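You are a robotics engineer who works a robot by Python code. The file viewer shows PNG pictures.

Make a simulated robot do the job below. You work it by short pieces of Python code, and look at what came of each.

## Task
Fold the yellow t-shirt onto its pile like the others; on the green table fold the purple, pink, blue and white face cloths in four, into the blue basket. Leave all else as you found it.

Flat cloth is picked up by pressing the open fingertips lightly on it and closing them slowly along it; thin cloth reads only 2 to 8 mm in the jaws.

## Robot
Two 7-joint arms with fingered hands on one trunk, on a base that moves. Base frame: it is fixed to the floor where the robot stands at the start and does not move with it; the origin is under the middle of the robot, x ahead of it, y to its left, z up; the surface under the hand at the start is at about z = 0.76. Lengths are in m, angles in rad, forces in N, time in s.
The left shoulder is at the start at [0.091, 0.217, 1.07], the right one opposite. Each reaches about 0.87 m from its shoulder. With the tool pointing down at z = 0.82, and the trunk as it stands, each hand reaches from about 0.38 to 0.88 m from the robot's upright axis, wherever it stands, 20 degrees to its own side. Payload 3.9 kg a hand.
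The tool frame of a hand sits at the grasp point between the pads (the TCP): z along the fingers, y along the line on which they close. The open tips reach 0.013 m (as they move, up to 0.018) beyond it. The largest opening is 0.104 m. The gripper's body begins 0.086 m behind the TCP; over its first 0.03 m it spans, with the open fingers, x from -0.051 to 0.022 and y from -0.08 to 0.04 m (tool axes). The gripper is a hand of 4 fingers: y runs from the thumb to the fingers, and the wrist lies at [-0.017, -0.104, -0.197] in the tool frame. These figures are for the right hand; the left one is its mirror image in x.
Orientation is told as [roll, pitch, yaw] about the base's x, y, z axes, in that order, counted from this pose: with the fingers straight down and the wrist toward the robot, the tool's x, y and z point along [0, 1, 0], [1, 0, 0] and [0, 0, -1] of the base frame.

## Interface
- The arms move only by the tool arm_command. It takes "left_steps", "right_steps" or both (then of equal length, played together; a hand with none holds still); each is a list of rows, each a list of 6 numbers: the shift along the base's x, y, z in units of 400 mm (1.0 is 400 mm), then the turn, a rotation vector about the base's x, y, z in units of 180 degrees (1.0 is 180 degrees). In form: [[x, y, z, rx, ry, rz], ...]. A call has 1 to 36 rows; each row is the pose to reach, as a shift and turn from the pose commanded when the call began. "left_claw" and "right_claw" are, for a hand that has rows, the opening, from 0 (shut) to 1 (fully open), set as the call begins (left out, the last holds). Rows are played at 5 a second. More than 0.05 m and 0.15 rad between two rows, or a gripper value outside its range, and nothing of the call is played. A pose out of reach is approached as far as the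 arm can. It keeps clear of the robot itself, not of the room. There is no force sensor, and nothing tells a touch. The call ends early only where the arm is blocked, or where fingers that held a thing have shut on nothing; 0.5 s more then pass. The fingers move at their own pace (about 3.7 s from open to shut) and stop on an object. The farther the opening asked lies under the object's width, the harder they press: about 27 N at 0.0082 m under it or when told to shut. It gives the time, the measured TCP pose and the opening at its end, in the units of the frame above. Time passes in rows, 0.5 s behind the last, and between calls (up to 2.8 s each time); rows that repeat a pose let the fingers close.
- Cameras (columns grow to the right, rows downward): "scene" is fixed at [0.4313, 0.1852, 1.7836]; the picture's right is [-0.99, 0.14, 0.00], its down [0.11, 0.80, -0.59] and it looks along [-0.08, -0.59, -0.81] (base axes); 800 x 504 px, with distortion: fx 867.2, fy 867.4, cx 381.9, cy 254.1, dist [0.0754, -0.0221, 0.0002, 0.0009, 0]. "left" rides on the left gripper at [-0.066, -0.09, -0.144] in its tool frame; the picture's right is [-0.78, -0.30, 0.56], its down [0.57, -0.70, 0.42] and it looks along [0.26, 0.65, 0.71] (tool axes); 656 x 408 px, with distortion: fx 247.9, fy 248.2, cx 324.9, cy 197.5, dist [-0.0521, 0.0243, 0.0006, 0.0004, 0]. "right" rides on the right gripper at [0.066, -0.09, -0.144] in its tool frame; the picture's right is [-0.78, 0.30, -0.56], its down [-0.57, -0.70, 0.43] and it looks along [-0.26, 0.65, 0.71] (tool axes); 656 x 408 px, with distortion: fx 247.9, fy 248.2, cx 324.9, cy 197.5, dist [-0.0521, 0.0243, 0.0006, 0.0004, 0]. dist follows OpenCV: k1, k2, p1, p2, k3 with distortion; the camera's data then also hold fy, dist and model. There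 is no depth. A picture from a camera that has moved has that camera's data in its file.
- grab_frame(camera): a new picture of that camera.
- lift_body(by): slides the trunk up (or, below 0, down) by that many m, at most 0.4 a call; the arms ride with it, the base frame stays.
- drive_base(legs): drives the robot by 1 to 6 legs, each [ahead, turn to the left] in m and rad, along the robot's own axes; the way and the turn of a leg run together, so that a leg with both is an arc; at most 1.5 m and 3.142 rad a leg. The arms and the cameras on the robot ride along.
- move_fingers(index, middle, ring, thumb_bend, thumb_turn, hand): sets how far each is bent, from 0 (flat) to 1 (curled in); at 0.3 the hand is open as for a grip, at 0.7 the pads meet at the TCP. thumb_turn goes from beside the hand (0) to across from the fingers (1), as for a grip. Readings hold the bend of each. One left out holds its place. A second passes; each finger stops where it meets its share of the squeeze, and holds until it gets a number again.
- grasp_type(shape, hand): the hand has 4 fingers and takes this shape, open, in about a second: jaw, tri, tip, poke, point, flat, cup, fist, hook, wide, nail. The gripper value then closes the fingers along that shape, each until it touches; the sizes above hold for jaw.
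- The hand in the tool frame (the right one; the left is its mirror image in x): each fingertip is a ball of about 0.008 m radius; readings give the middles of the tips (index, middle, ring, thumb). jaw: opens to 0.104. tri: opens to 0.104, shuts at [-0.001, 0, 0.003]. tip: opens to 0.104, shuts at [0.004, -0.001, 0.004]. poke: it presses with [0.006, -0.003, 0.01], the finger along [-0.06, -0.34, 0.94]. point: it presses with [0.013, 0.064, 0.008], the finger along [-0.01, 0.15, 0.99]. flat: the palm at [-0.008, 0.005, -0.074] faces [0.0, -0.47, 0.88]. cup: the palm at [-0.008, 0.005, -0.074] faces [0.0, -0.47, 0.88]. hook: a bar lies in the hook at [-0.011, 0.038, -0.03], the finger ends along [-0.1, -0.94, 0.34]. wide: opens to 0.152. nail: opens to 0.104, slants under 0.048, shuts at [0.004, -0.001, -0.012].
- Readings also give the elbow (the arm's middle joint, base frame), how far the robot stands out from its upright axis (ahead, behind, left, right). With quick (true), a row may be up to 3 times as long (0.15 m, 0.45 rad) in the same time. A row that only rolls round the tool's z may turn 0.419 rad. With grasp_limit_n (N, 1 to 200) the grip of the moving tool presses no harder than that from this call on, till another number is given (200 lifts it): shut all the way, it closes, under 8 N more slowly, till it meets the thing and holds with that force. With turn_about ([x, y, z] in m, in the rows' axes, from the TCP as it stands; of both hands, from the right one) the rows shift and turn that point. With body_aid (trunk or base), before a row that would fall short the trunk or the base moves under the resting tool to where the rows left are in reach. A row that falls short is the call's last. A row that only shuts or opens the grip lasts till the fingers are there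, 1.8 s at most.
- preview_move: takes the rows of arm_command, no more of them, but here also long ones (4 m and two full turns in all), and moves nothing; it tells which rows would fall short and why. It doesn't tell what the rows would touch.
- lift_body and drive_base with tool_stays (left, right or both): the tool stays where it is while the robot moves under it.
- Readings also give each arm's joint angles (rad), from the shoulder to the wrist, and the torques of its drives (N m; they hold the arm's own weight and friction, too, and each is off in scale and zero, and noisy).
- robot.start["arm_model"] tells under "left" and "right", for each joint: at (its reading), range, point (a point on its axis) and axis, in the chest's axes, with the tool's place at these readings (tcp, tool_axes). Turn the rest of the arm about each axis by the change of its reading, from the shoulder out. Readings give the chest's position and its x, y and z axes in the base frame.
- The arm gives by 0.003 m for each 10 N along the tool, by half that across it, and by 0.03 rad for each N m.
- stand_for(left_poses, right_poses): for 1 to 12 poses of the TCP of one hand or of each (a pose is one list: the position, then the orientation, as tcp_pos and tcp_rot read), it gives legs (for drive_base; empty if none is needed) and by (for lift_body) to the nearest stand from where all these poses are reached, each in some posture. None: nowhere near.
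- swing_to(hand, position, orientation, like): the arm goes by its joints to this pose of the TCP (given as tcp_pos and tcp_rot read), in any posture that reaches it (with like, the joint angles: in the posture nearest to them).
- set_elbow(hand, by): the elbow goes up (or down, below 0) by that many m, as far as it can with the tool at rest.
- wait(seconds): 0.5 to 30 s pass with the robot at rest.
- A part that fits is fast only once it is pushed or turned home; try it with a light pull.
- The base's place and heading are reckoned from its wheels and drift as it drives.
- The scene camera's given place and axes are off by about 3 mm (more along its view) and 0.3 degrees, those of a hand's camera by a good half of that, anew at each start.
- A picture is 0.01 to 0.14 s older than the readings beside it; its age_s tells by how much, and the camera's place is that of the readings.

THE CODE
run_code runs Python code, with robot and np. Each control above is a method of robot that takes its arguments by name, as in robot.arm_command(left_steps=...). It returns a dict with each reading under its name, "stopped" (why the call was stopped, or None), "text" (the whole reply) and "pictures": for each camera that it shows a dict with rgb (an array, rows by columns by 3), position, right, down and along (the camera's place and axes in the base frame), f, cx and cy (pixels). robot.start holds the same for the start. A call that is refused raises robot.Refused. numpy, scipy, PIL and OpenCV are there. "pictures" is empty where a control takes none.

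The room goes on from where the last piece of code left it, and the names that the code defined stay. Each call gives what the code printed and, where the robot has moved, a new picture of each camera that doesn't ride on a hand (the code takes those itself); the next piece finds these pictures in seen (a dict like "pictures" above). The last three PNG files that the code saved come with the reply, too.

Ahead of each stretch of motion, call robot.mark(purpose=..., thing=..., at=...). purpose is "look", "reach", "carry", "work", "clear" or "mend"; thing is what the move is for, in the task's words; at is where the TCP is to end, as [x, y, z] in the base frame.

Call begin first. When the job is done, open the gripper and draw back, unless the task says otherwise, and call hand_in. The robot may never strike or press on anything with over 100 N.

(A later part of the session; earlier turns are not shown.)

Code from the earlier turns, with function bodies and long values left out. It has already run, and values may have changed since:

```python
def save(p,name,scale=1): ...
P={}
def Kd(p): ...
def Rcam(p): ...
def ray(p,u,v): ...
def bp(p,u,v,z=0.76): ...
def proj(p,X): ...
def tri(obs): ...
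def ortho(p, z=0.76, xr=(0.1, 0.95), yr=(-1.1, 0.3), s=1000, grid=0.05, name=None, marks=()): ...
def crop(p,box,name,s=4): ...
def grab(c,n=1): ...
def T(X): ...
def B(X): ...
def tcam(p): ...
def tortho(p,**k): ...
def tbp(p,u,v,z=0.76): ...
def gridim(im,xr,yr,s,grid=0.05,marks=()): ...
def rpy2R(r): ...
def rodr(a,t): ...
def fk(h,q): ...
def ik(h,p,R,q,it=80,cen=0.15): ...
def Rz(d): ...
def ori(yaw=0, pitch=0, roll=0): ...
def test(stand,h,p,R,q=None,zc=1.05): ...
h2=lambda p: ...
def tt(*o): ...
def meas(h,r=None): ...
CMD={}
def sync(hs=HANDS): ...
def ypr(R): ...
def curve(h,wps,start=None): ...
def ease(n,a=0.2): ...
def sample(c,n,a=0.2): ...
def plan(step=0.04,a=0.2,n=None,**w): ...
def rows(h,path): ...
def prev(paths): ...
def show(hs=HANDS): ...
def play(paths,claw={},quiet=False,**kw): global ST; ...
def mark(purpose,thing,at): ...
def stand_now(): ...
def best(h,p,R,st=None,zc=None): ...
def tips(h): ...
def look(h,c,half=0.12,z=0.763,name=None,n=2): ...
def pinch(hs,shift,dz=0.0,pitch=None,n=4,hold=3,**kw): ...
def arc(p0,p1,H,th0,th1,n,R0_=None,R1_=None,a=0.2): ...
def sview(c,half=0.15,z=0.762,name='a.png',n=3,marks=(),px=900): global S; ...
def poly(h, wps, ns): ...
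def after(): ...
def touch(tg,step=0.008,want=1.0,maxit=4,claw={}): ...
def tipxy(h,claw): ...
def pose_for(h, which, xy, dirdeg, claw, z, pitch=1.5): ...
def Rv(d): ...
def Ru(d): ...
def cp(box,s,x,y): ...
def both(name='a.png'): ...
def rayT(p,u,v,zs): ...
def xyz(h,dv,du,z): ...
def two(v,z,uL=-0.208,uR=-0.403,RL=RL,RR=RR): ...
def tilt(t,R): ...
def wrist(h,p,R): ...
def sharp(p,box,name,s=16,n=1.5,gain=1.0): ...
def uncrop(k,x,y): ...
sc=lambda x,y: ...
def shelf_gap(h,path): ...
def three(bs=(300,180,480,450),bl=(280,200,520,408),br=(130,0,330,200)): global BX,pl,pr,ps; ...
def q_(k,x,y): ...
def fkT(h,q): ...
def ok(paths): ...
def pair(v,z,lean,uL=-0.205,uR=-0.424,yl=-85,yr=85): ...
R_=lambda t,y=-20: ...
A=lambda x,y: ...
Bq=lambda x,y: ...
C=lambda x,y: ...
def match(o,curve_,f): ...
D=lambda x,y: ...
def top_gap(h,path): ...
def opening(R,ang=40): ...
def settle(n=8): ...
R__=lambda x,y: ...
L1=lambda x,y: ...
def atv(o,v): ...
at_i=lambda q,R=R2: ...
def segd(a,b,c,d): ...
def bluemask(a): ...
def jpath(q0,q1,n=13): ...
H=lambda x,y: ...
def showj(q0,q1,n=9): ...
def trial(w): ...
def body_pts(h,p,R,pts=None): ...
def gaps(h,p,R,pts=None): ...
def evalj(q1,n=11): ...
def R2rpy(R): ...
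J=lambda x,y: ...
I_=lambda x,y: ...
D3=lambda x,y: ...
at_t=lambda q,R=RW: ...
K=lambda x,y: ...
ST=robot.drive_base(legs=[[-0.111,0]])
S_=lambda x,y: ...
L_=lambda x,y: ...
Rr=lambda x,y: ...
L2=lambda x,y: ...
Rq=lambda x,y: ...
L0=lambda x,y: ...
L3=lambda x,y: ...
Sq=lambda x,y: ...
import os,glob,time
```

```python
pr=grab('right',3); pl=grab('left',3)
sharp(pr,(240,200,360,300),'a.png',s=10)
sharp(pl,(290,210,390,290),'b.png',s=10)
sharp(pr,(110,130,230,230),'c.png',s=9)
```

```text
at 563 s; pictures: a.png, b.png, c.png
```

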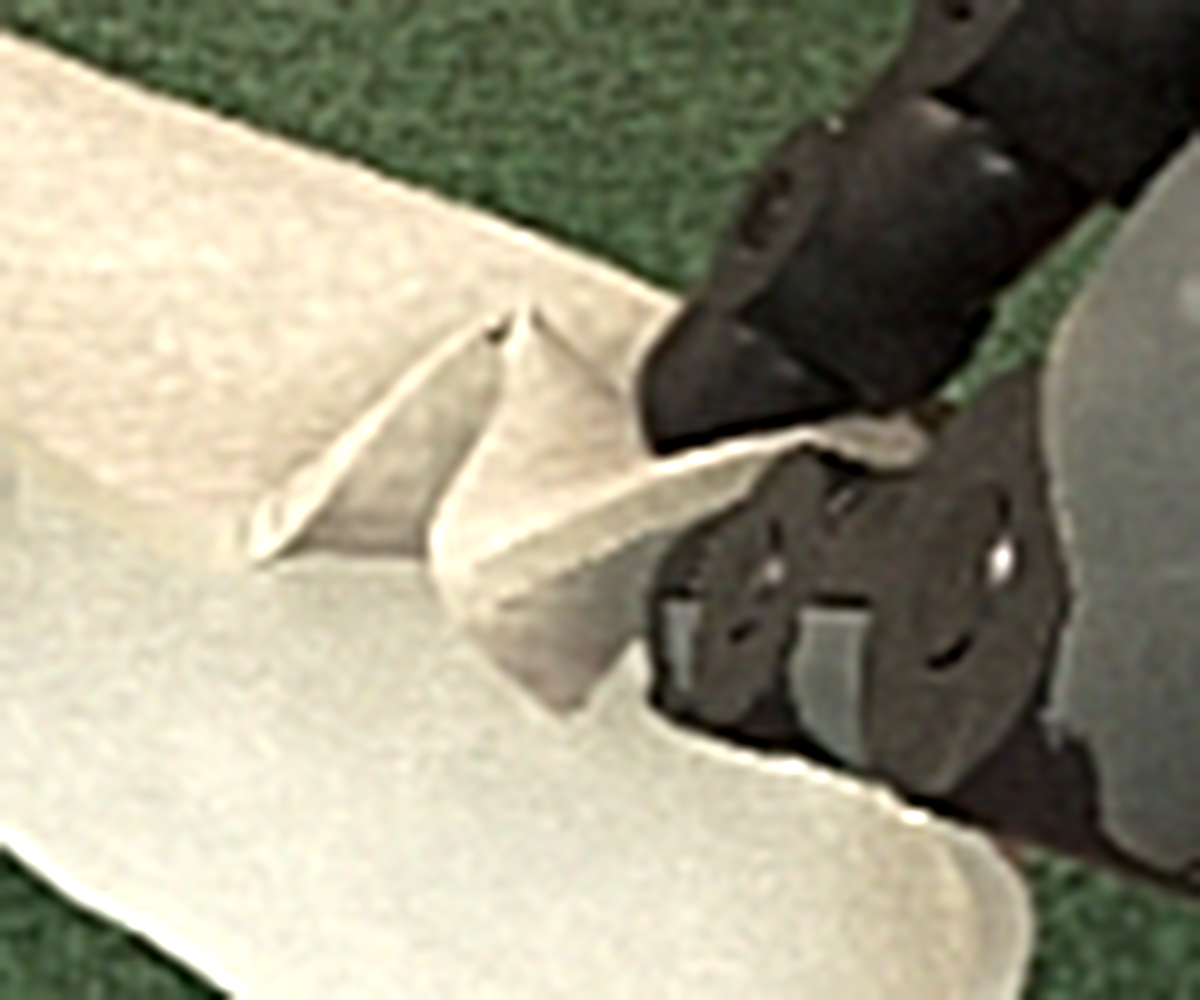

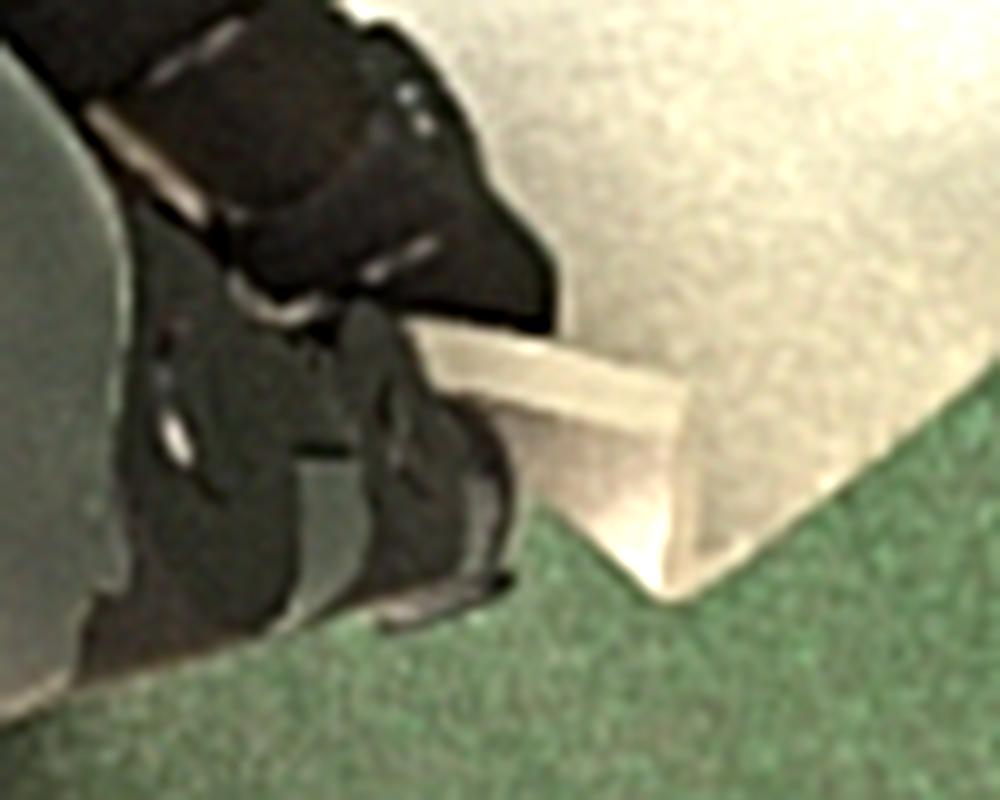

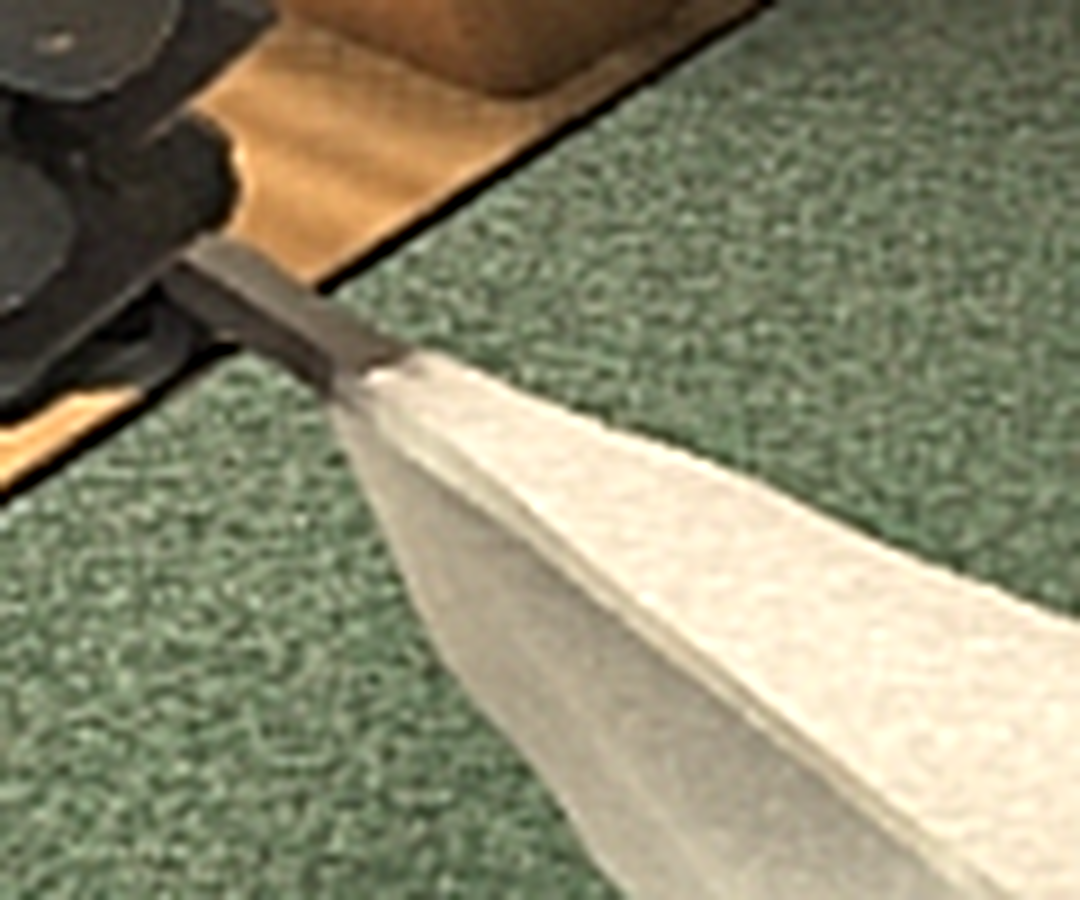

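```python
ps=grab('scene',3)
print(proj(ps,B(CMD['right'][0])), proj(ps,B(CMD['left'][0])), proj(pl,B(CMD['right'][0])))
sharp(ps,(330,60,530,260),'a.png',s=6)
sharp(pl,(160,100,340,220),'b.png',s=7)
crop(ps,(0,0,800,504),'c.png',s=2)
```

```text
[[438.9765 136.7474]] [[422.9225 293.6549]] [[210.0055 160.5738]]
at 563 s; pictures: a.png, b.png, c.png
```

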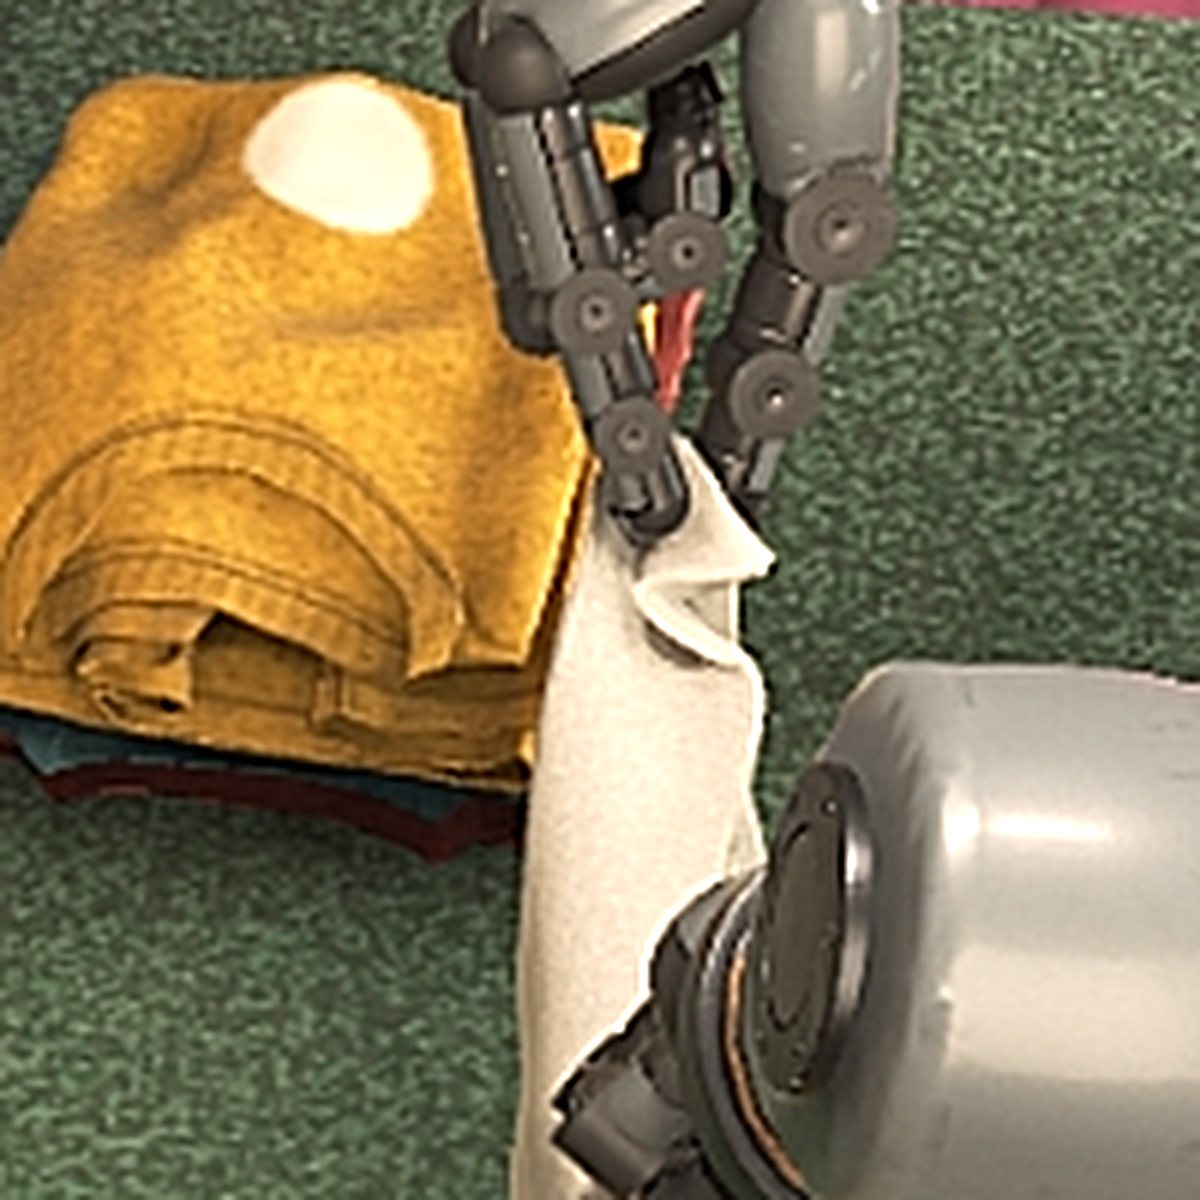

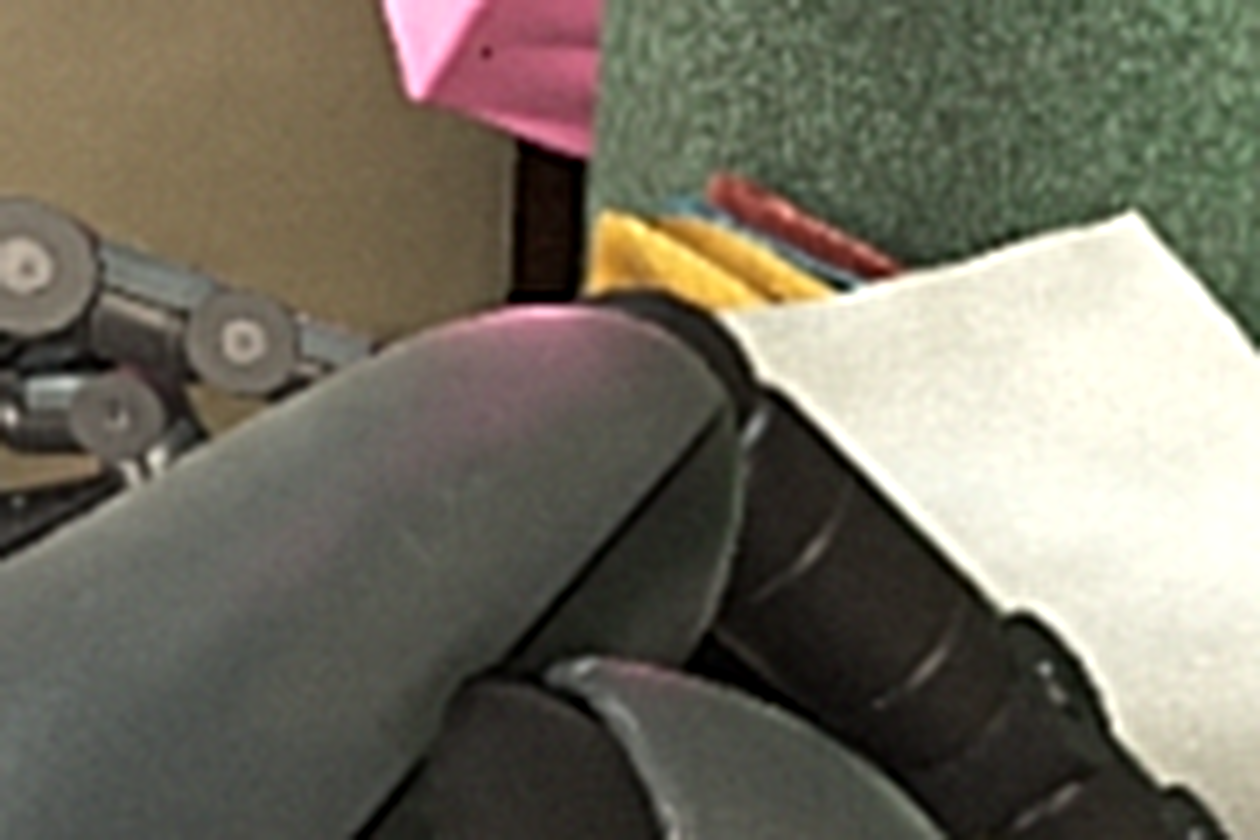

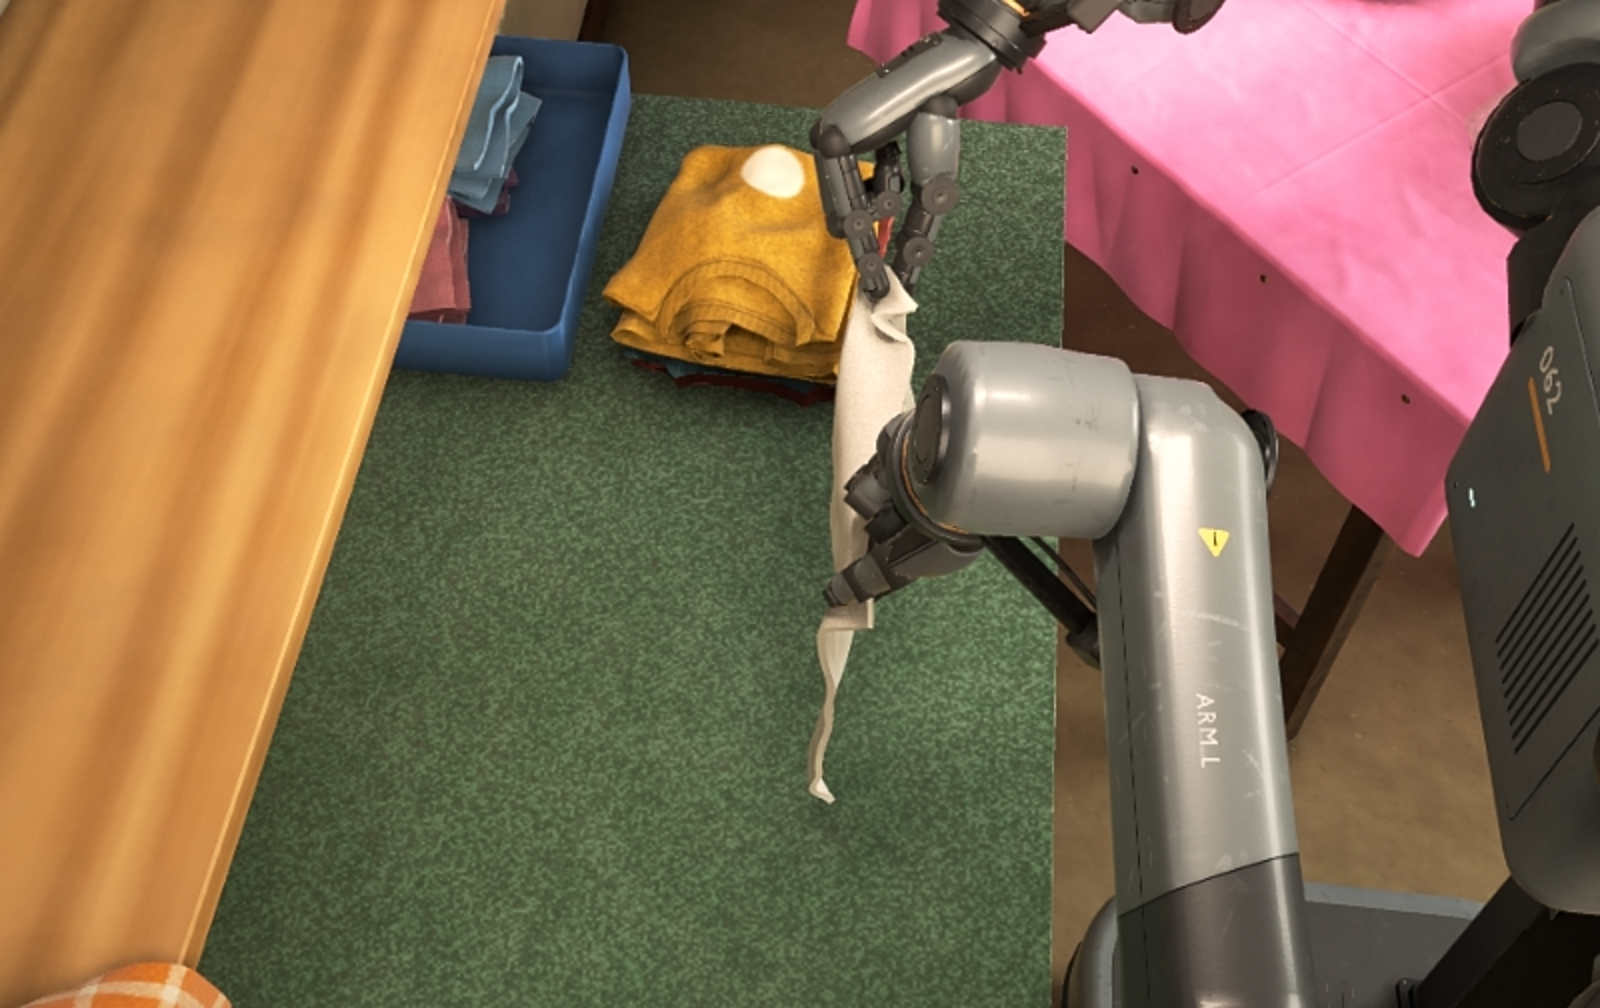

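```python
RLs=CMD['left'][1].copy(); RRs=CMD['right'][1].copy()
Lw=[((0.397,-0.205,1.030),RLs),((0.437,-0.205,1.010),RLs),((0.562,-0.205,0.868),RLs)]
Rw=[((0.407,-0.427,1.018),ori(10,0,32)),((0.445,-0.428,0.985),ori(13,2,32)),((0.552,-0.428,0.856),ori(25,6,28))]
pa={'left':poly('left',Lw,[2,2,9]),'right':poly('right',Rw,[2,2,9])}
print(ok(pa))
print(shelf_gap('left',pa['left']),shelf_gap('right',pa['right']))
Rw2=Rw+[((0.49,-0.43,0.86),ori(50,14,15)),((0.425,-0.44,0.802),ori(75,18,0))]
pb={'right':poly('right',Rw2,[2,2,9,5,5])}
print(ok(pb))
print(ST['text'][-1500:])
```

```text
(True, 'every row is in reach')
[0.204 0.199 0.181 0.163 0.154 0.142 0.126 0.111 0.097 0.083 0.071 0.062 0.055] [0.157 0.148 0.135 0.124 0.121 0.119 0.12  0.122 0.12  0.115 0.11  0.107 0.106]
(True, 'every row is in reach')
clock: 559.4
left_tcp_pos: [0.3208, -0.2945, 1.0508]
left_tcp_rot: [0.489, 0.344, -2.206]
left_finger_gap: 0.0
left_shape: tip
left_bend: [0.67, 1.0, 1.0, 0.7, 1.0]
left_fingertips: [[-0.0068, 0.0065, 0.0051], [0.0112, -0.0017, -0.0584], [0.0298, -0.0043, -0.0637], [0.0023, -0.0063, 0.004]]
left_joint angles: [1.325, 1.185, -0.812, 2.337, 1.709, -1.297, -0.705]
left_joint torques: [8.85, 2.81, 6.4, -1.55, -1.49, 0.7, 0.06]
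left_elbow: [0.246, 0.12, 1.1639]
right_tcp_pos: [0.2654, -0.5084, 1.0501]
right_tcp_rot: [0.557, -0.002, -0.112]
right_finger_gap: 0.0
right_shape: tip
right_bend: [0.69, 1.0, 1.0, 0.7, 1.0]
right_fingertips: [[0.0071, 0.0048, 0.005], [-0.0105, -0.0023, -0.0568], [-0.0296, -0.0052, -0.0642], [-0.0014, -0.0109, 0.004]]
right_joint angles: [0.742, 2.077, -0.501, 2.47, 2.053, -0.567, 0.833]
right_joint torques: [8.33, 5.09, 8.2, -4.67, -0.56, 1.14, -0.11]
right_elbow: [-0.1889, -0.705, 1.253]
left joints allow a turn about the tool's z of: [2.967, -0.524]
right joints allow a turn about the tool's z of: [2.094, -3.84]
trunk travel left (down, up): [-0.567, 0.373]
robot x, y, heading: [-0.1424, -0.2207, -0.259]
stands out: [0.51, 0.24, 0.5, 0.56]
chest position: [-0.14, -0.2224, 1.1142]
chest axes: [[0.9683, -0.2496, -0.0003], [0.2496, 0.9683, 0.0001], [0.0003, -0.0001, 1.0]]
at 563 s; pictures: scene
```

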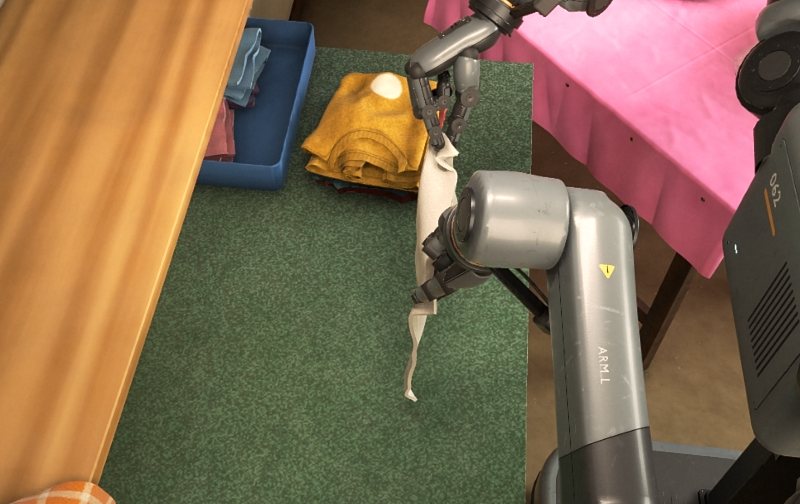

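```python
mark('work','white face cloth',Lw[-1][0])
play(pa)
both('a.png')
sview((0.47,-0.33),0.2,name='b.png')
```

```text
left p [ 0.5611 -0.2053  0.8686] err [-0.9 -0.3  0.6] ypr [-111.9  -19.9   28. ] gap 0.0 bend [0.67, 1.0, 1.0, 0.7, 1.0] 
    q [ 1.18  0.82 -1.12  1.68  1.42 -1.06 -1.14] tau [12.   3.4  7.1  1.1 -1.2  0.8  0.1] elb [0.26 0.11 1.08]
right p [ 0.5501 -0.4277  0.8565] err [-1.9  0.3  0.5] ypr [25.   5.9 27.9] gap 0.0 bend [0.69, 1.0, 1.0, 0.7, 1.0] 
    q [ 0.73  1.13 -0.77  1.7   1.67 -0.74  0.17] tau [15.7  6.2 11.4  1.4 -0.4  1.1 -0.1] elb [ 0.16 -0.7   1.04]
t 565.8 chest z 1.1139 stopped None
at 566 s; pictures: scene, a.png, b.png
```

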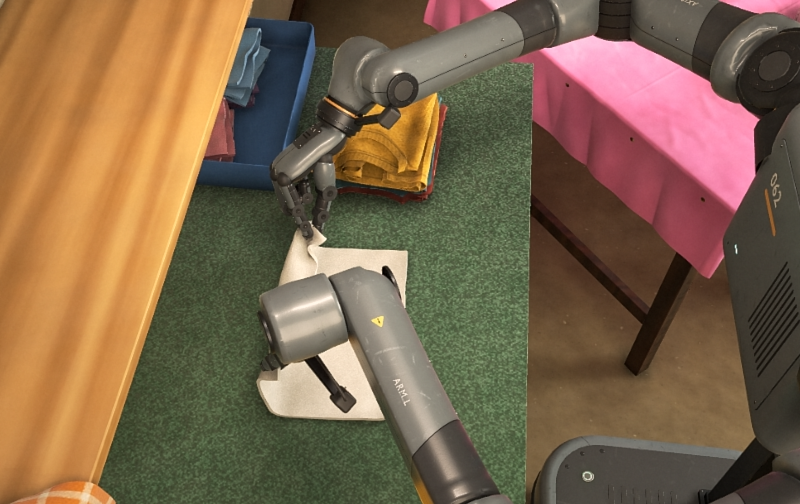

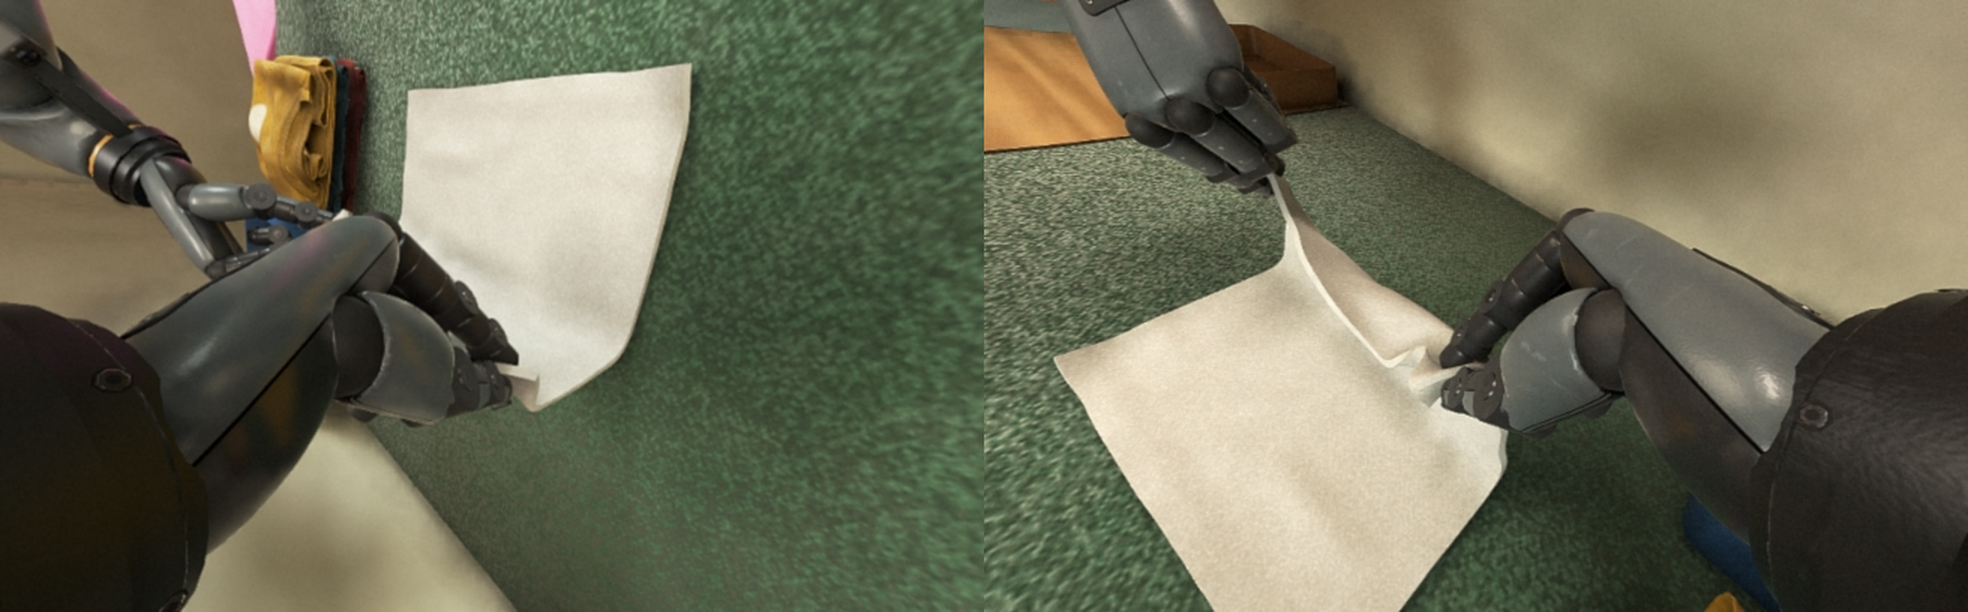

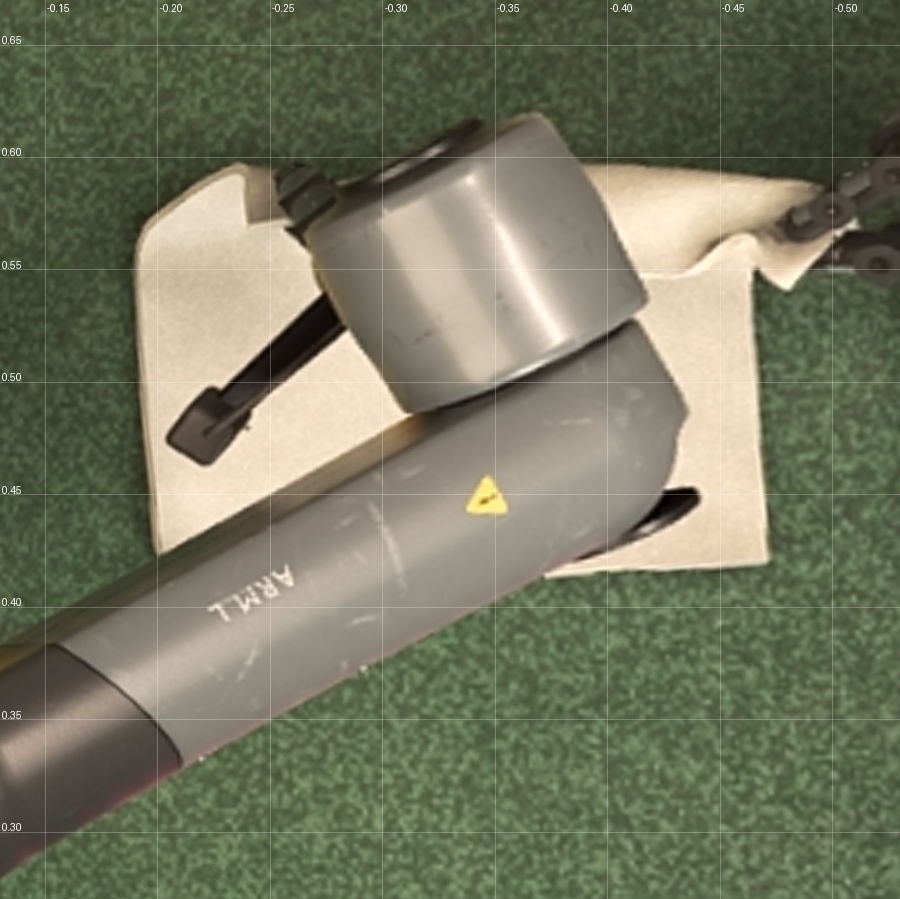

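```python
print('LL',tt((P['left'],460.7,42.7),(P['right'],46.7,238.7)), tbp(P['left'],460.7,42.7,0.765), tbp(P['right'],46.7,238.7,0.765))
ps=grab('scene',2)
print('LR',tt((P['left'],272,60),(ps,408,251)), tbp(P['left'],272,60,0.765), tbp(ps,408,251,0.765))
# corner tips at the pinches
print('tipR', tt((P['right'],(1412-984)/1.5,386/1.5),(ps,327,239)))
print('tipR2', tt((P['right'],(1422-984)/1.5,346/1.5),(ps,309,246)))
sharp(P['right'],(220,200,360,320),'a.png',s=8)
sharp(ps,(270,190,370,290),'b.png',s=10)
sharp(P['right'],(150,80,290,220),'c.png',s=8)
```

```text
LL (array([ 0.4039, -0.2012,  0.7653]), array([0.0015, 0.0015])) [ 0.4022 -0.2015  0.765 ] [ 0.4054 -0.2014  0.765 ]
LR (array([ 0.4204, -0.473 ,  0.7599]), array([0.0021, 0.0021])) [ 0.4231 -0.4662  0.765 ] [ 0.4182 -0.4683  0.765 ]
tipR (array([ 0.5266, -0.4138,  0.8501]), array([0.0015, 0.0015]))
tipR2 (array([ 0.5479, -0.3993,  0.8495]), array([0.0004, 0.0004]))
at 566 s; pictures: a.png, b.png, c.png
```

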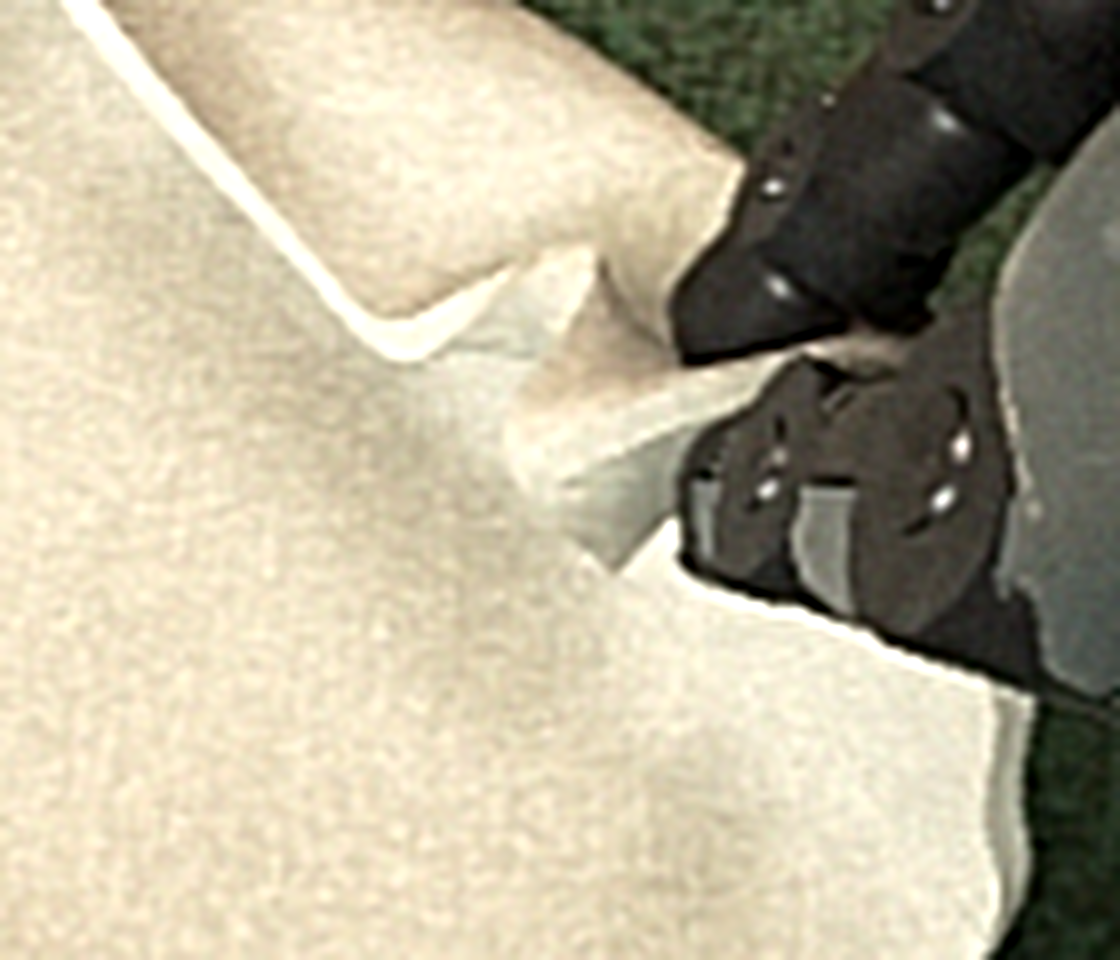

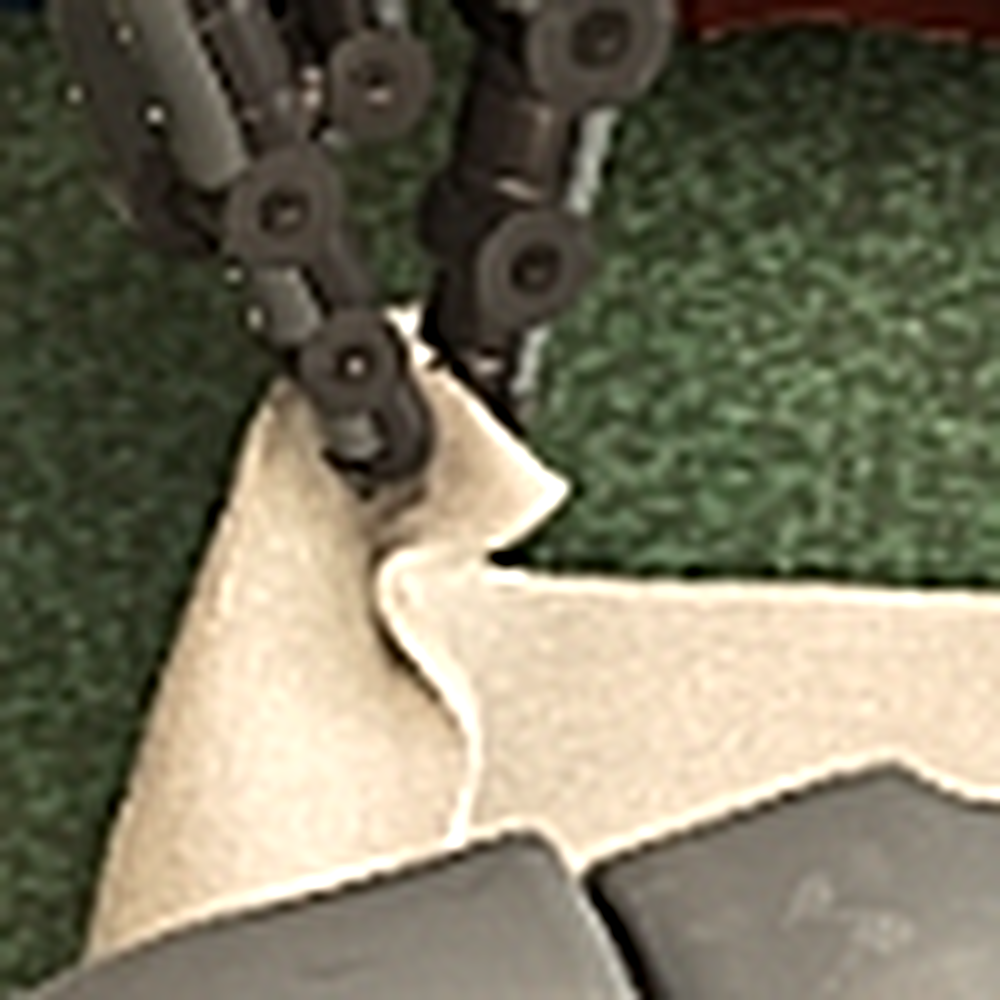

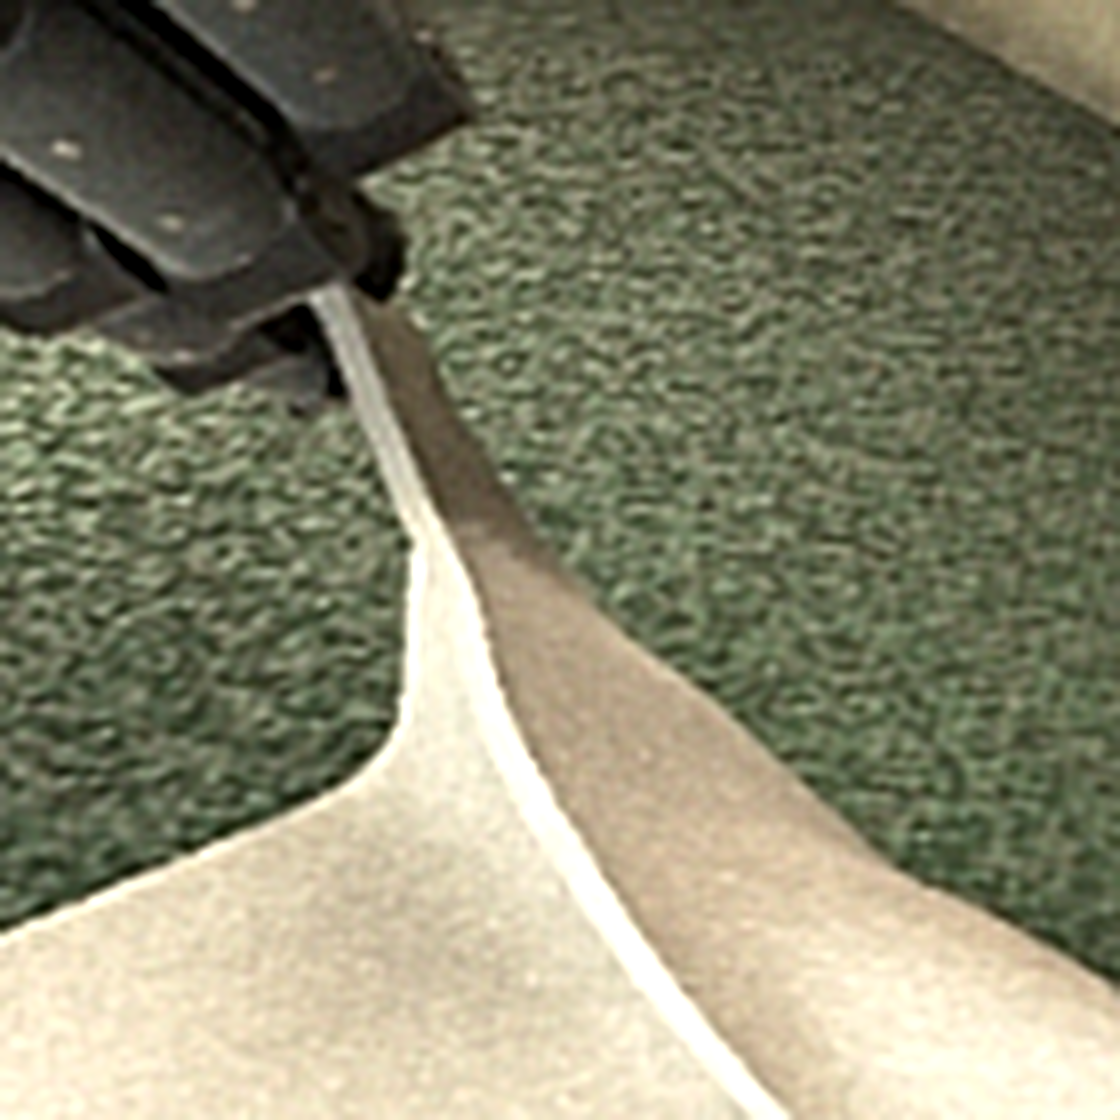

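```python
RLe=ori(-114,-25,32); RRe=ori(70,11,2)
Lw=[((0.525,-0.209,0.872),ori(-112,-21,29)),((0.475,-0.213,0.858),ori(-113,-23,30)),((0.438,-0.216,0.828),RLe),((0.416,-0.218,0.802),RLe)]
Rw=[((0.527,-0.434,0.860),ori(36,8,22)),((0.490,-0.442,0.848),ori(52,10,13)),((0.461,-0.449,0.823),ori(64,11,6)),((0.446,-0.452,0.802),RRe)]
pa={'left':poly('left',Lw,[3,3,3,2]),'right':poly('right',Rw,[3,3,3,2])}
r=ok(pa); print(r)
print([round(float(np.linalg.norm(np.array(a[0])-np.array(b[0]))),3) for a,b in zip(pa['left'],pa['right'])])
if r[0]:
    mark('work','white face cloth',Lw[-1][0])
    play(pa)
    both('a.png')
    sview((0.47,-0.33),0.2,name='b.png')
```

```text
(True, 'every row is in reach')
[0.224, 0.225, 0.225, 0.227, 0.228, 0.23, 0.231, 0.233, 0.234, 0.235, 0.236]
left p [ 0.415  -0.2182  0.8028] err [-1.  -0.2  0.8] ypr [-114.1  -24.7   32.1] gap 0.0 bend [0.67, 1.0, 1.0, 0.7, 1.0] 
    q [ 0.95  0.98 -1.28  2.22  0.89 -1.   -0.76] tau [ 9.7  3.4  5.9  1.7 -1.3  0.3 -0. ] elb [0.21 0.16 1.04]
right p [ 0.4451 -0.4514  0.8019] err [-0.9  0.6 -0.1] ypr [70.3 11.1  2.1] gap 0.0 bend [0.69, 1.0, 1.0, 0.7, 1.0] 
    q [ 0.48  1.25 -0.63  1.92  1.88 -0.86 -0.81] tau [13.5  6.3 10.7  0.8 -0.2  0.5 -0.1] elb [ 0.1  -0.73  1.04]
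t 568.6 chest z 1.1143 stopped None
at 569 s; pictures: scene, a.png, b.png
```

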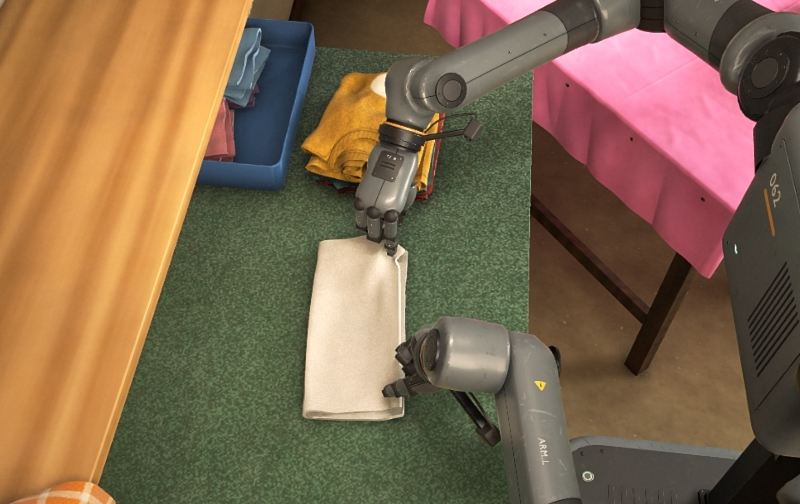

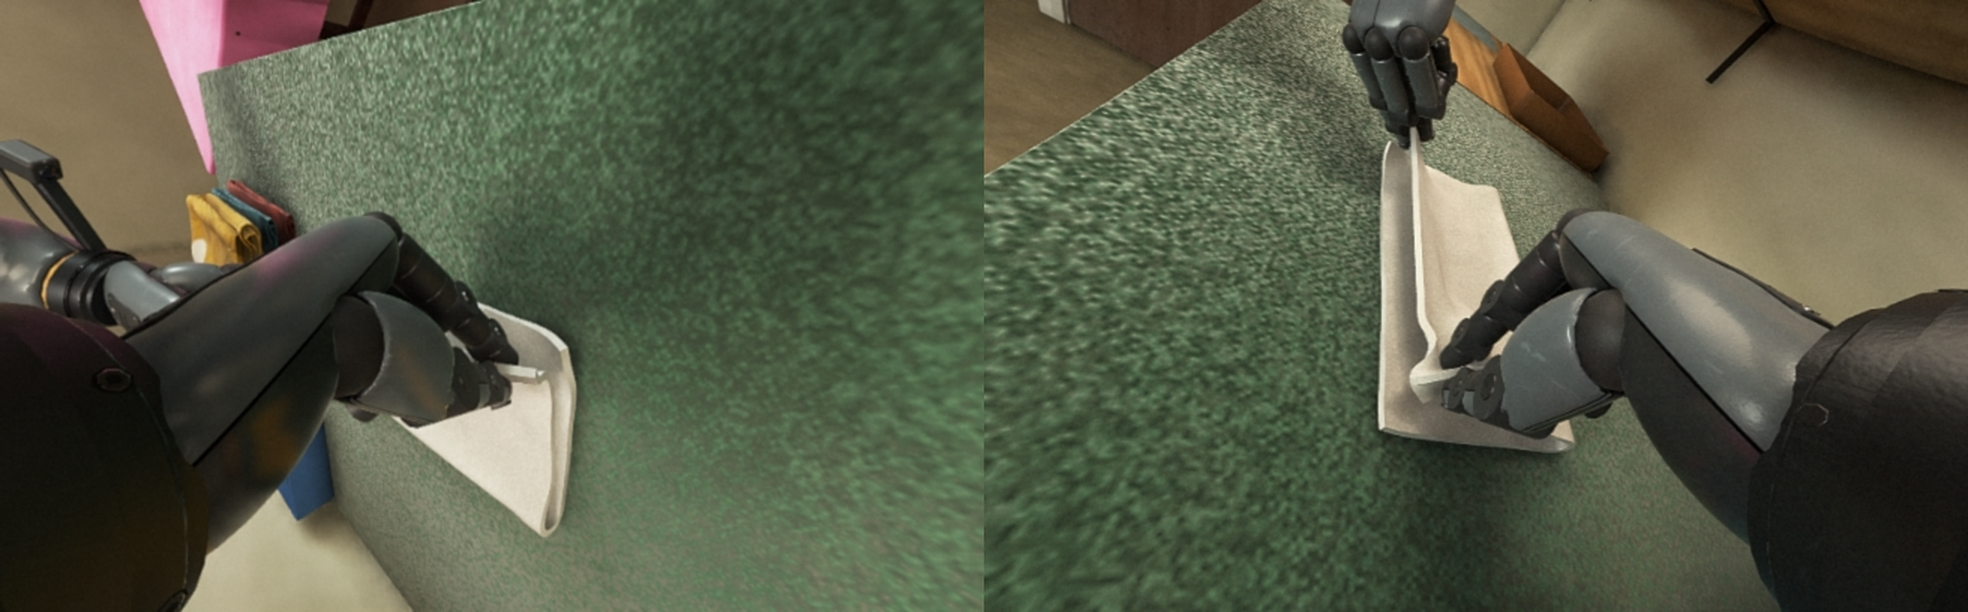

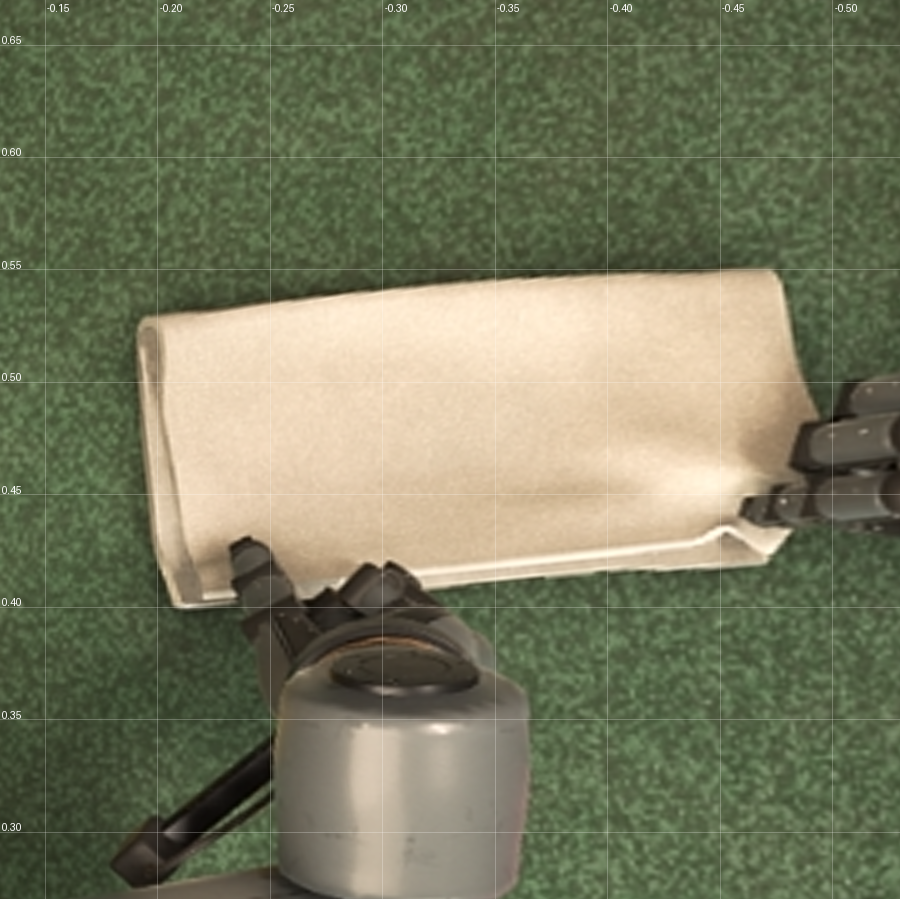

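```python
pL=CMD['left'][0].copy(); pR=CMD['right'][0].copy()
Lp=[(pL,RLe),(pL,RLe)]+poly('left',[(pL+np.array([-0.043,0.002,0.0]),RLe)],[4])
Rp=[(pR,RRe),(pR,RRe)]+poly('right',[(pR+np.array([-0.014,-0.032,-0.002]),ori(70,8,2))],[4])
pa={'left':Lp,'right':Rp}
r=ok(pa); print(r)
mark('clear','white face cloth',Lp[-1][0])
play(pa,claw={'left':0.25,'right':0.25})
both('a.png')
sview((0.47,-0.33),0.2,name='b.png')
```

```text
(True, 'every row is in reach')
left p [ 0.3726 -0.2158  0.8026] err [-0.4  0.2  0.6] ypr [-114.1  -24.8   32. ] gap 0.0283 bend [0.61, 0.93, 0.95, 0.59, 1.0] 
    q [ 0.89  1.02 -1.3   2.35  0.79 -1.03 -0.68] tau [ 8.7  2.1  5.2  1.7 -1.4  0.7  0. ] elb [0.19 0.18 1.04]
right p [ 0.4307 -0.4839  0.8006] err [-1.3  0.1  0.6] ypr [69.9  8.1  2.1] gap 0.0276 bend [0.6, 0.93, 0.95, 0.6, 1.0] 
    q [ 0.43  1.33 -0.6   1.94  1.91 -0.88 -0.84] tau [12.   6.3 11.2  0.8 -0.   0.7 -0.1] elb [ 0.09 -0.74  1.06]
t 571.1 chest z 1.1143 stopped None
at 571 s; pictures: scene, a.png, b.png
```

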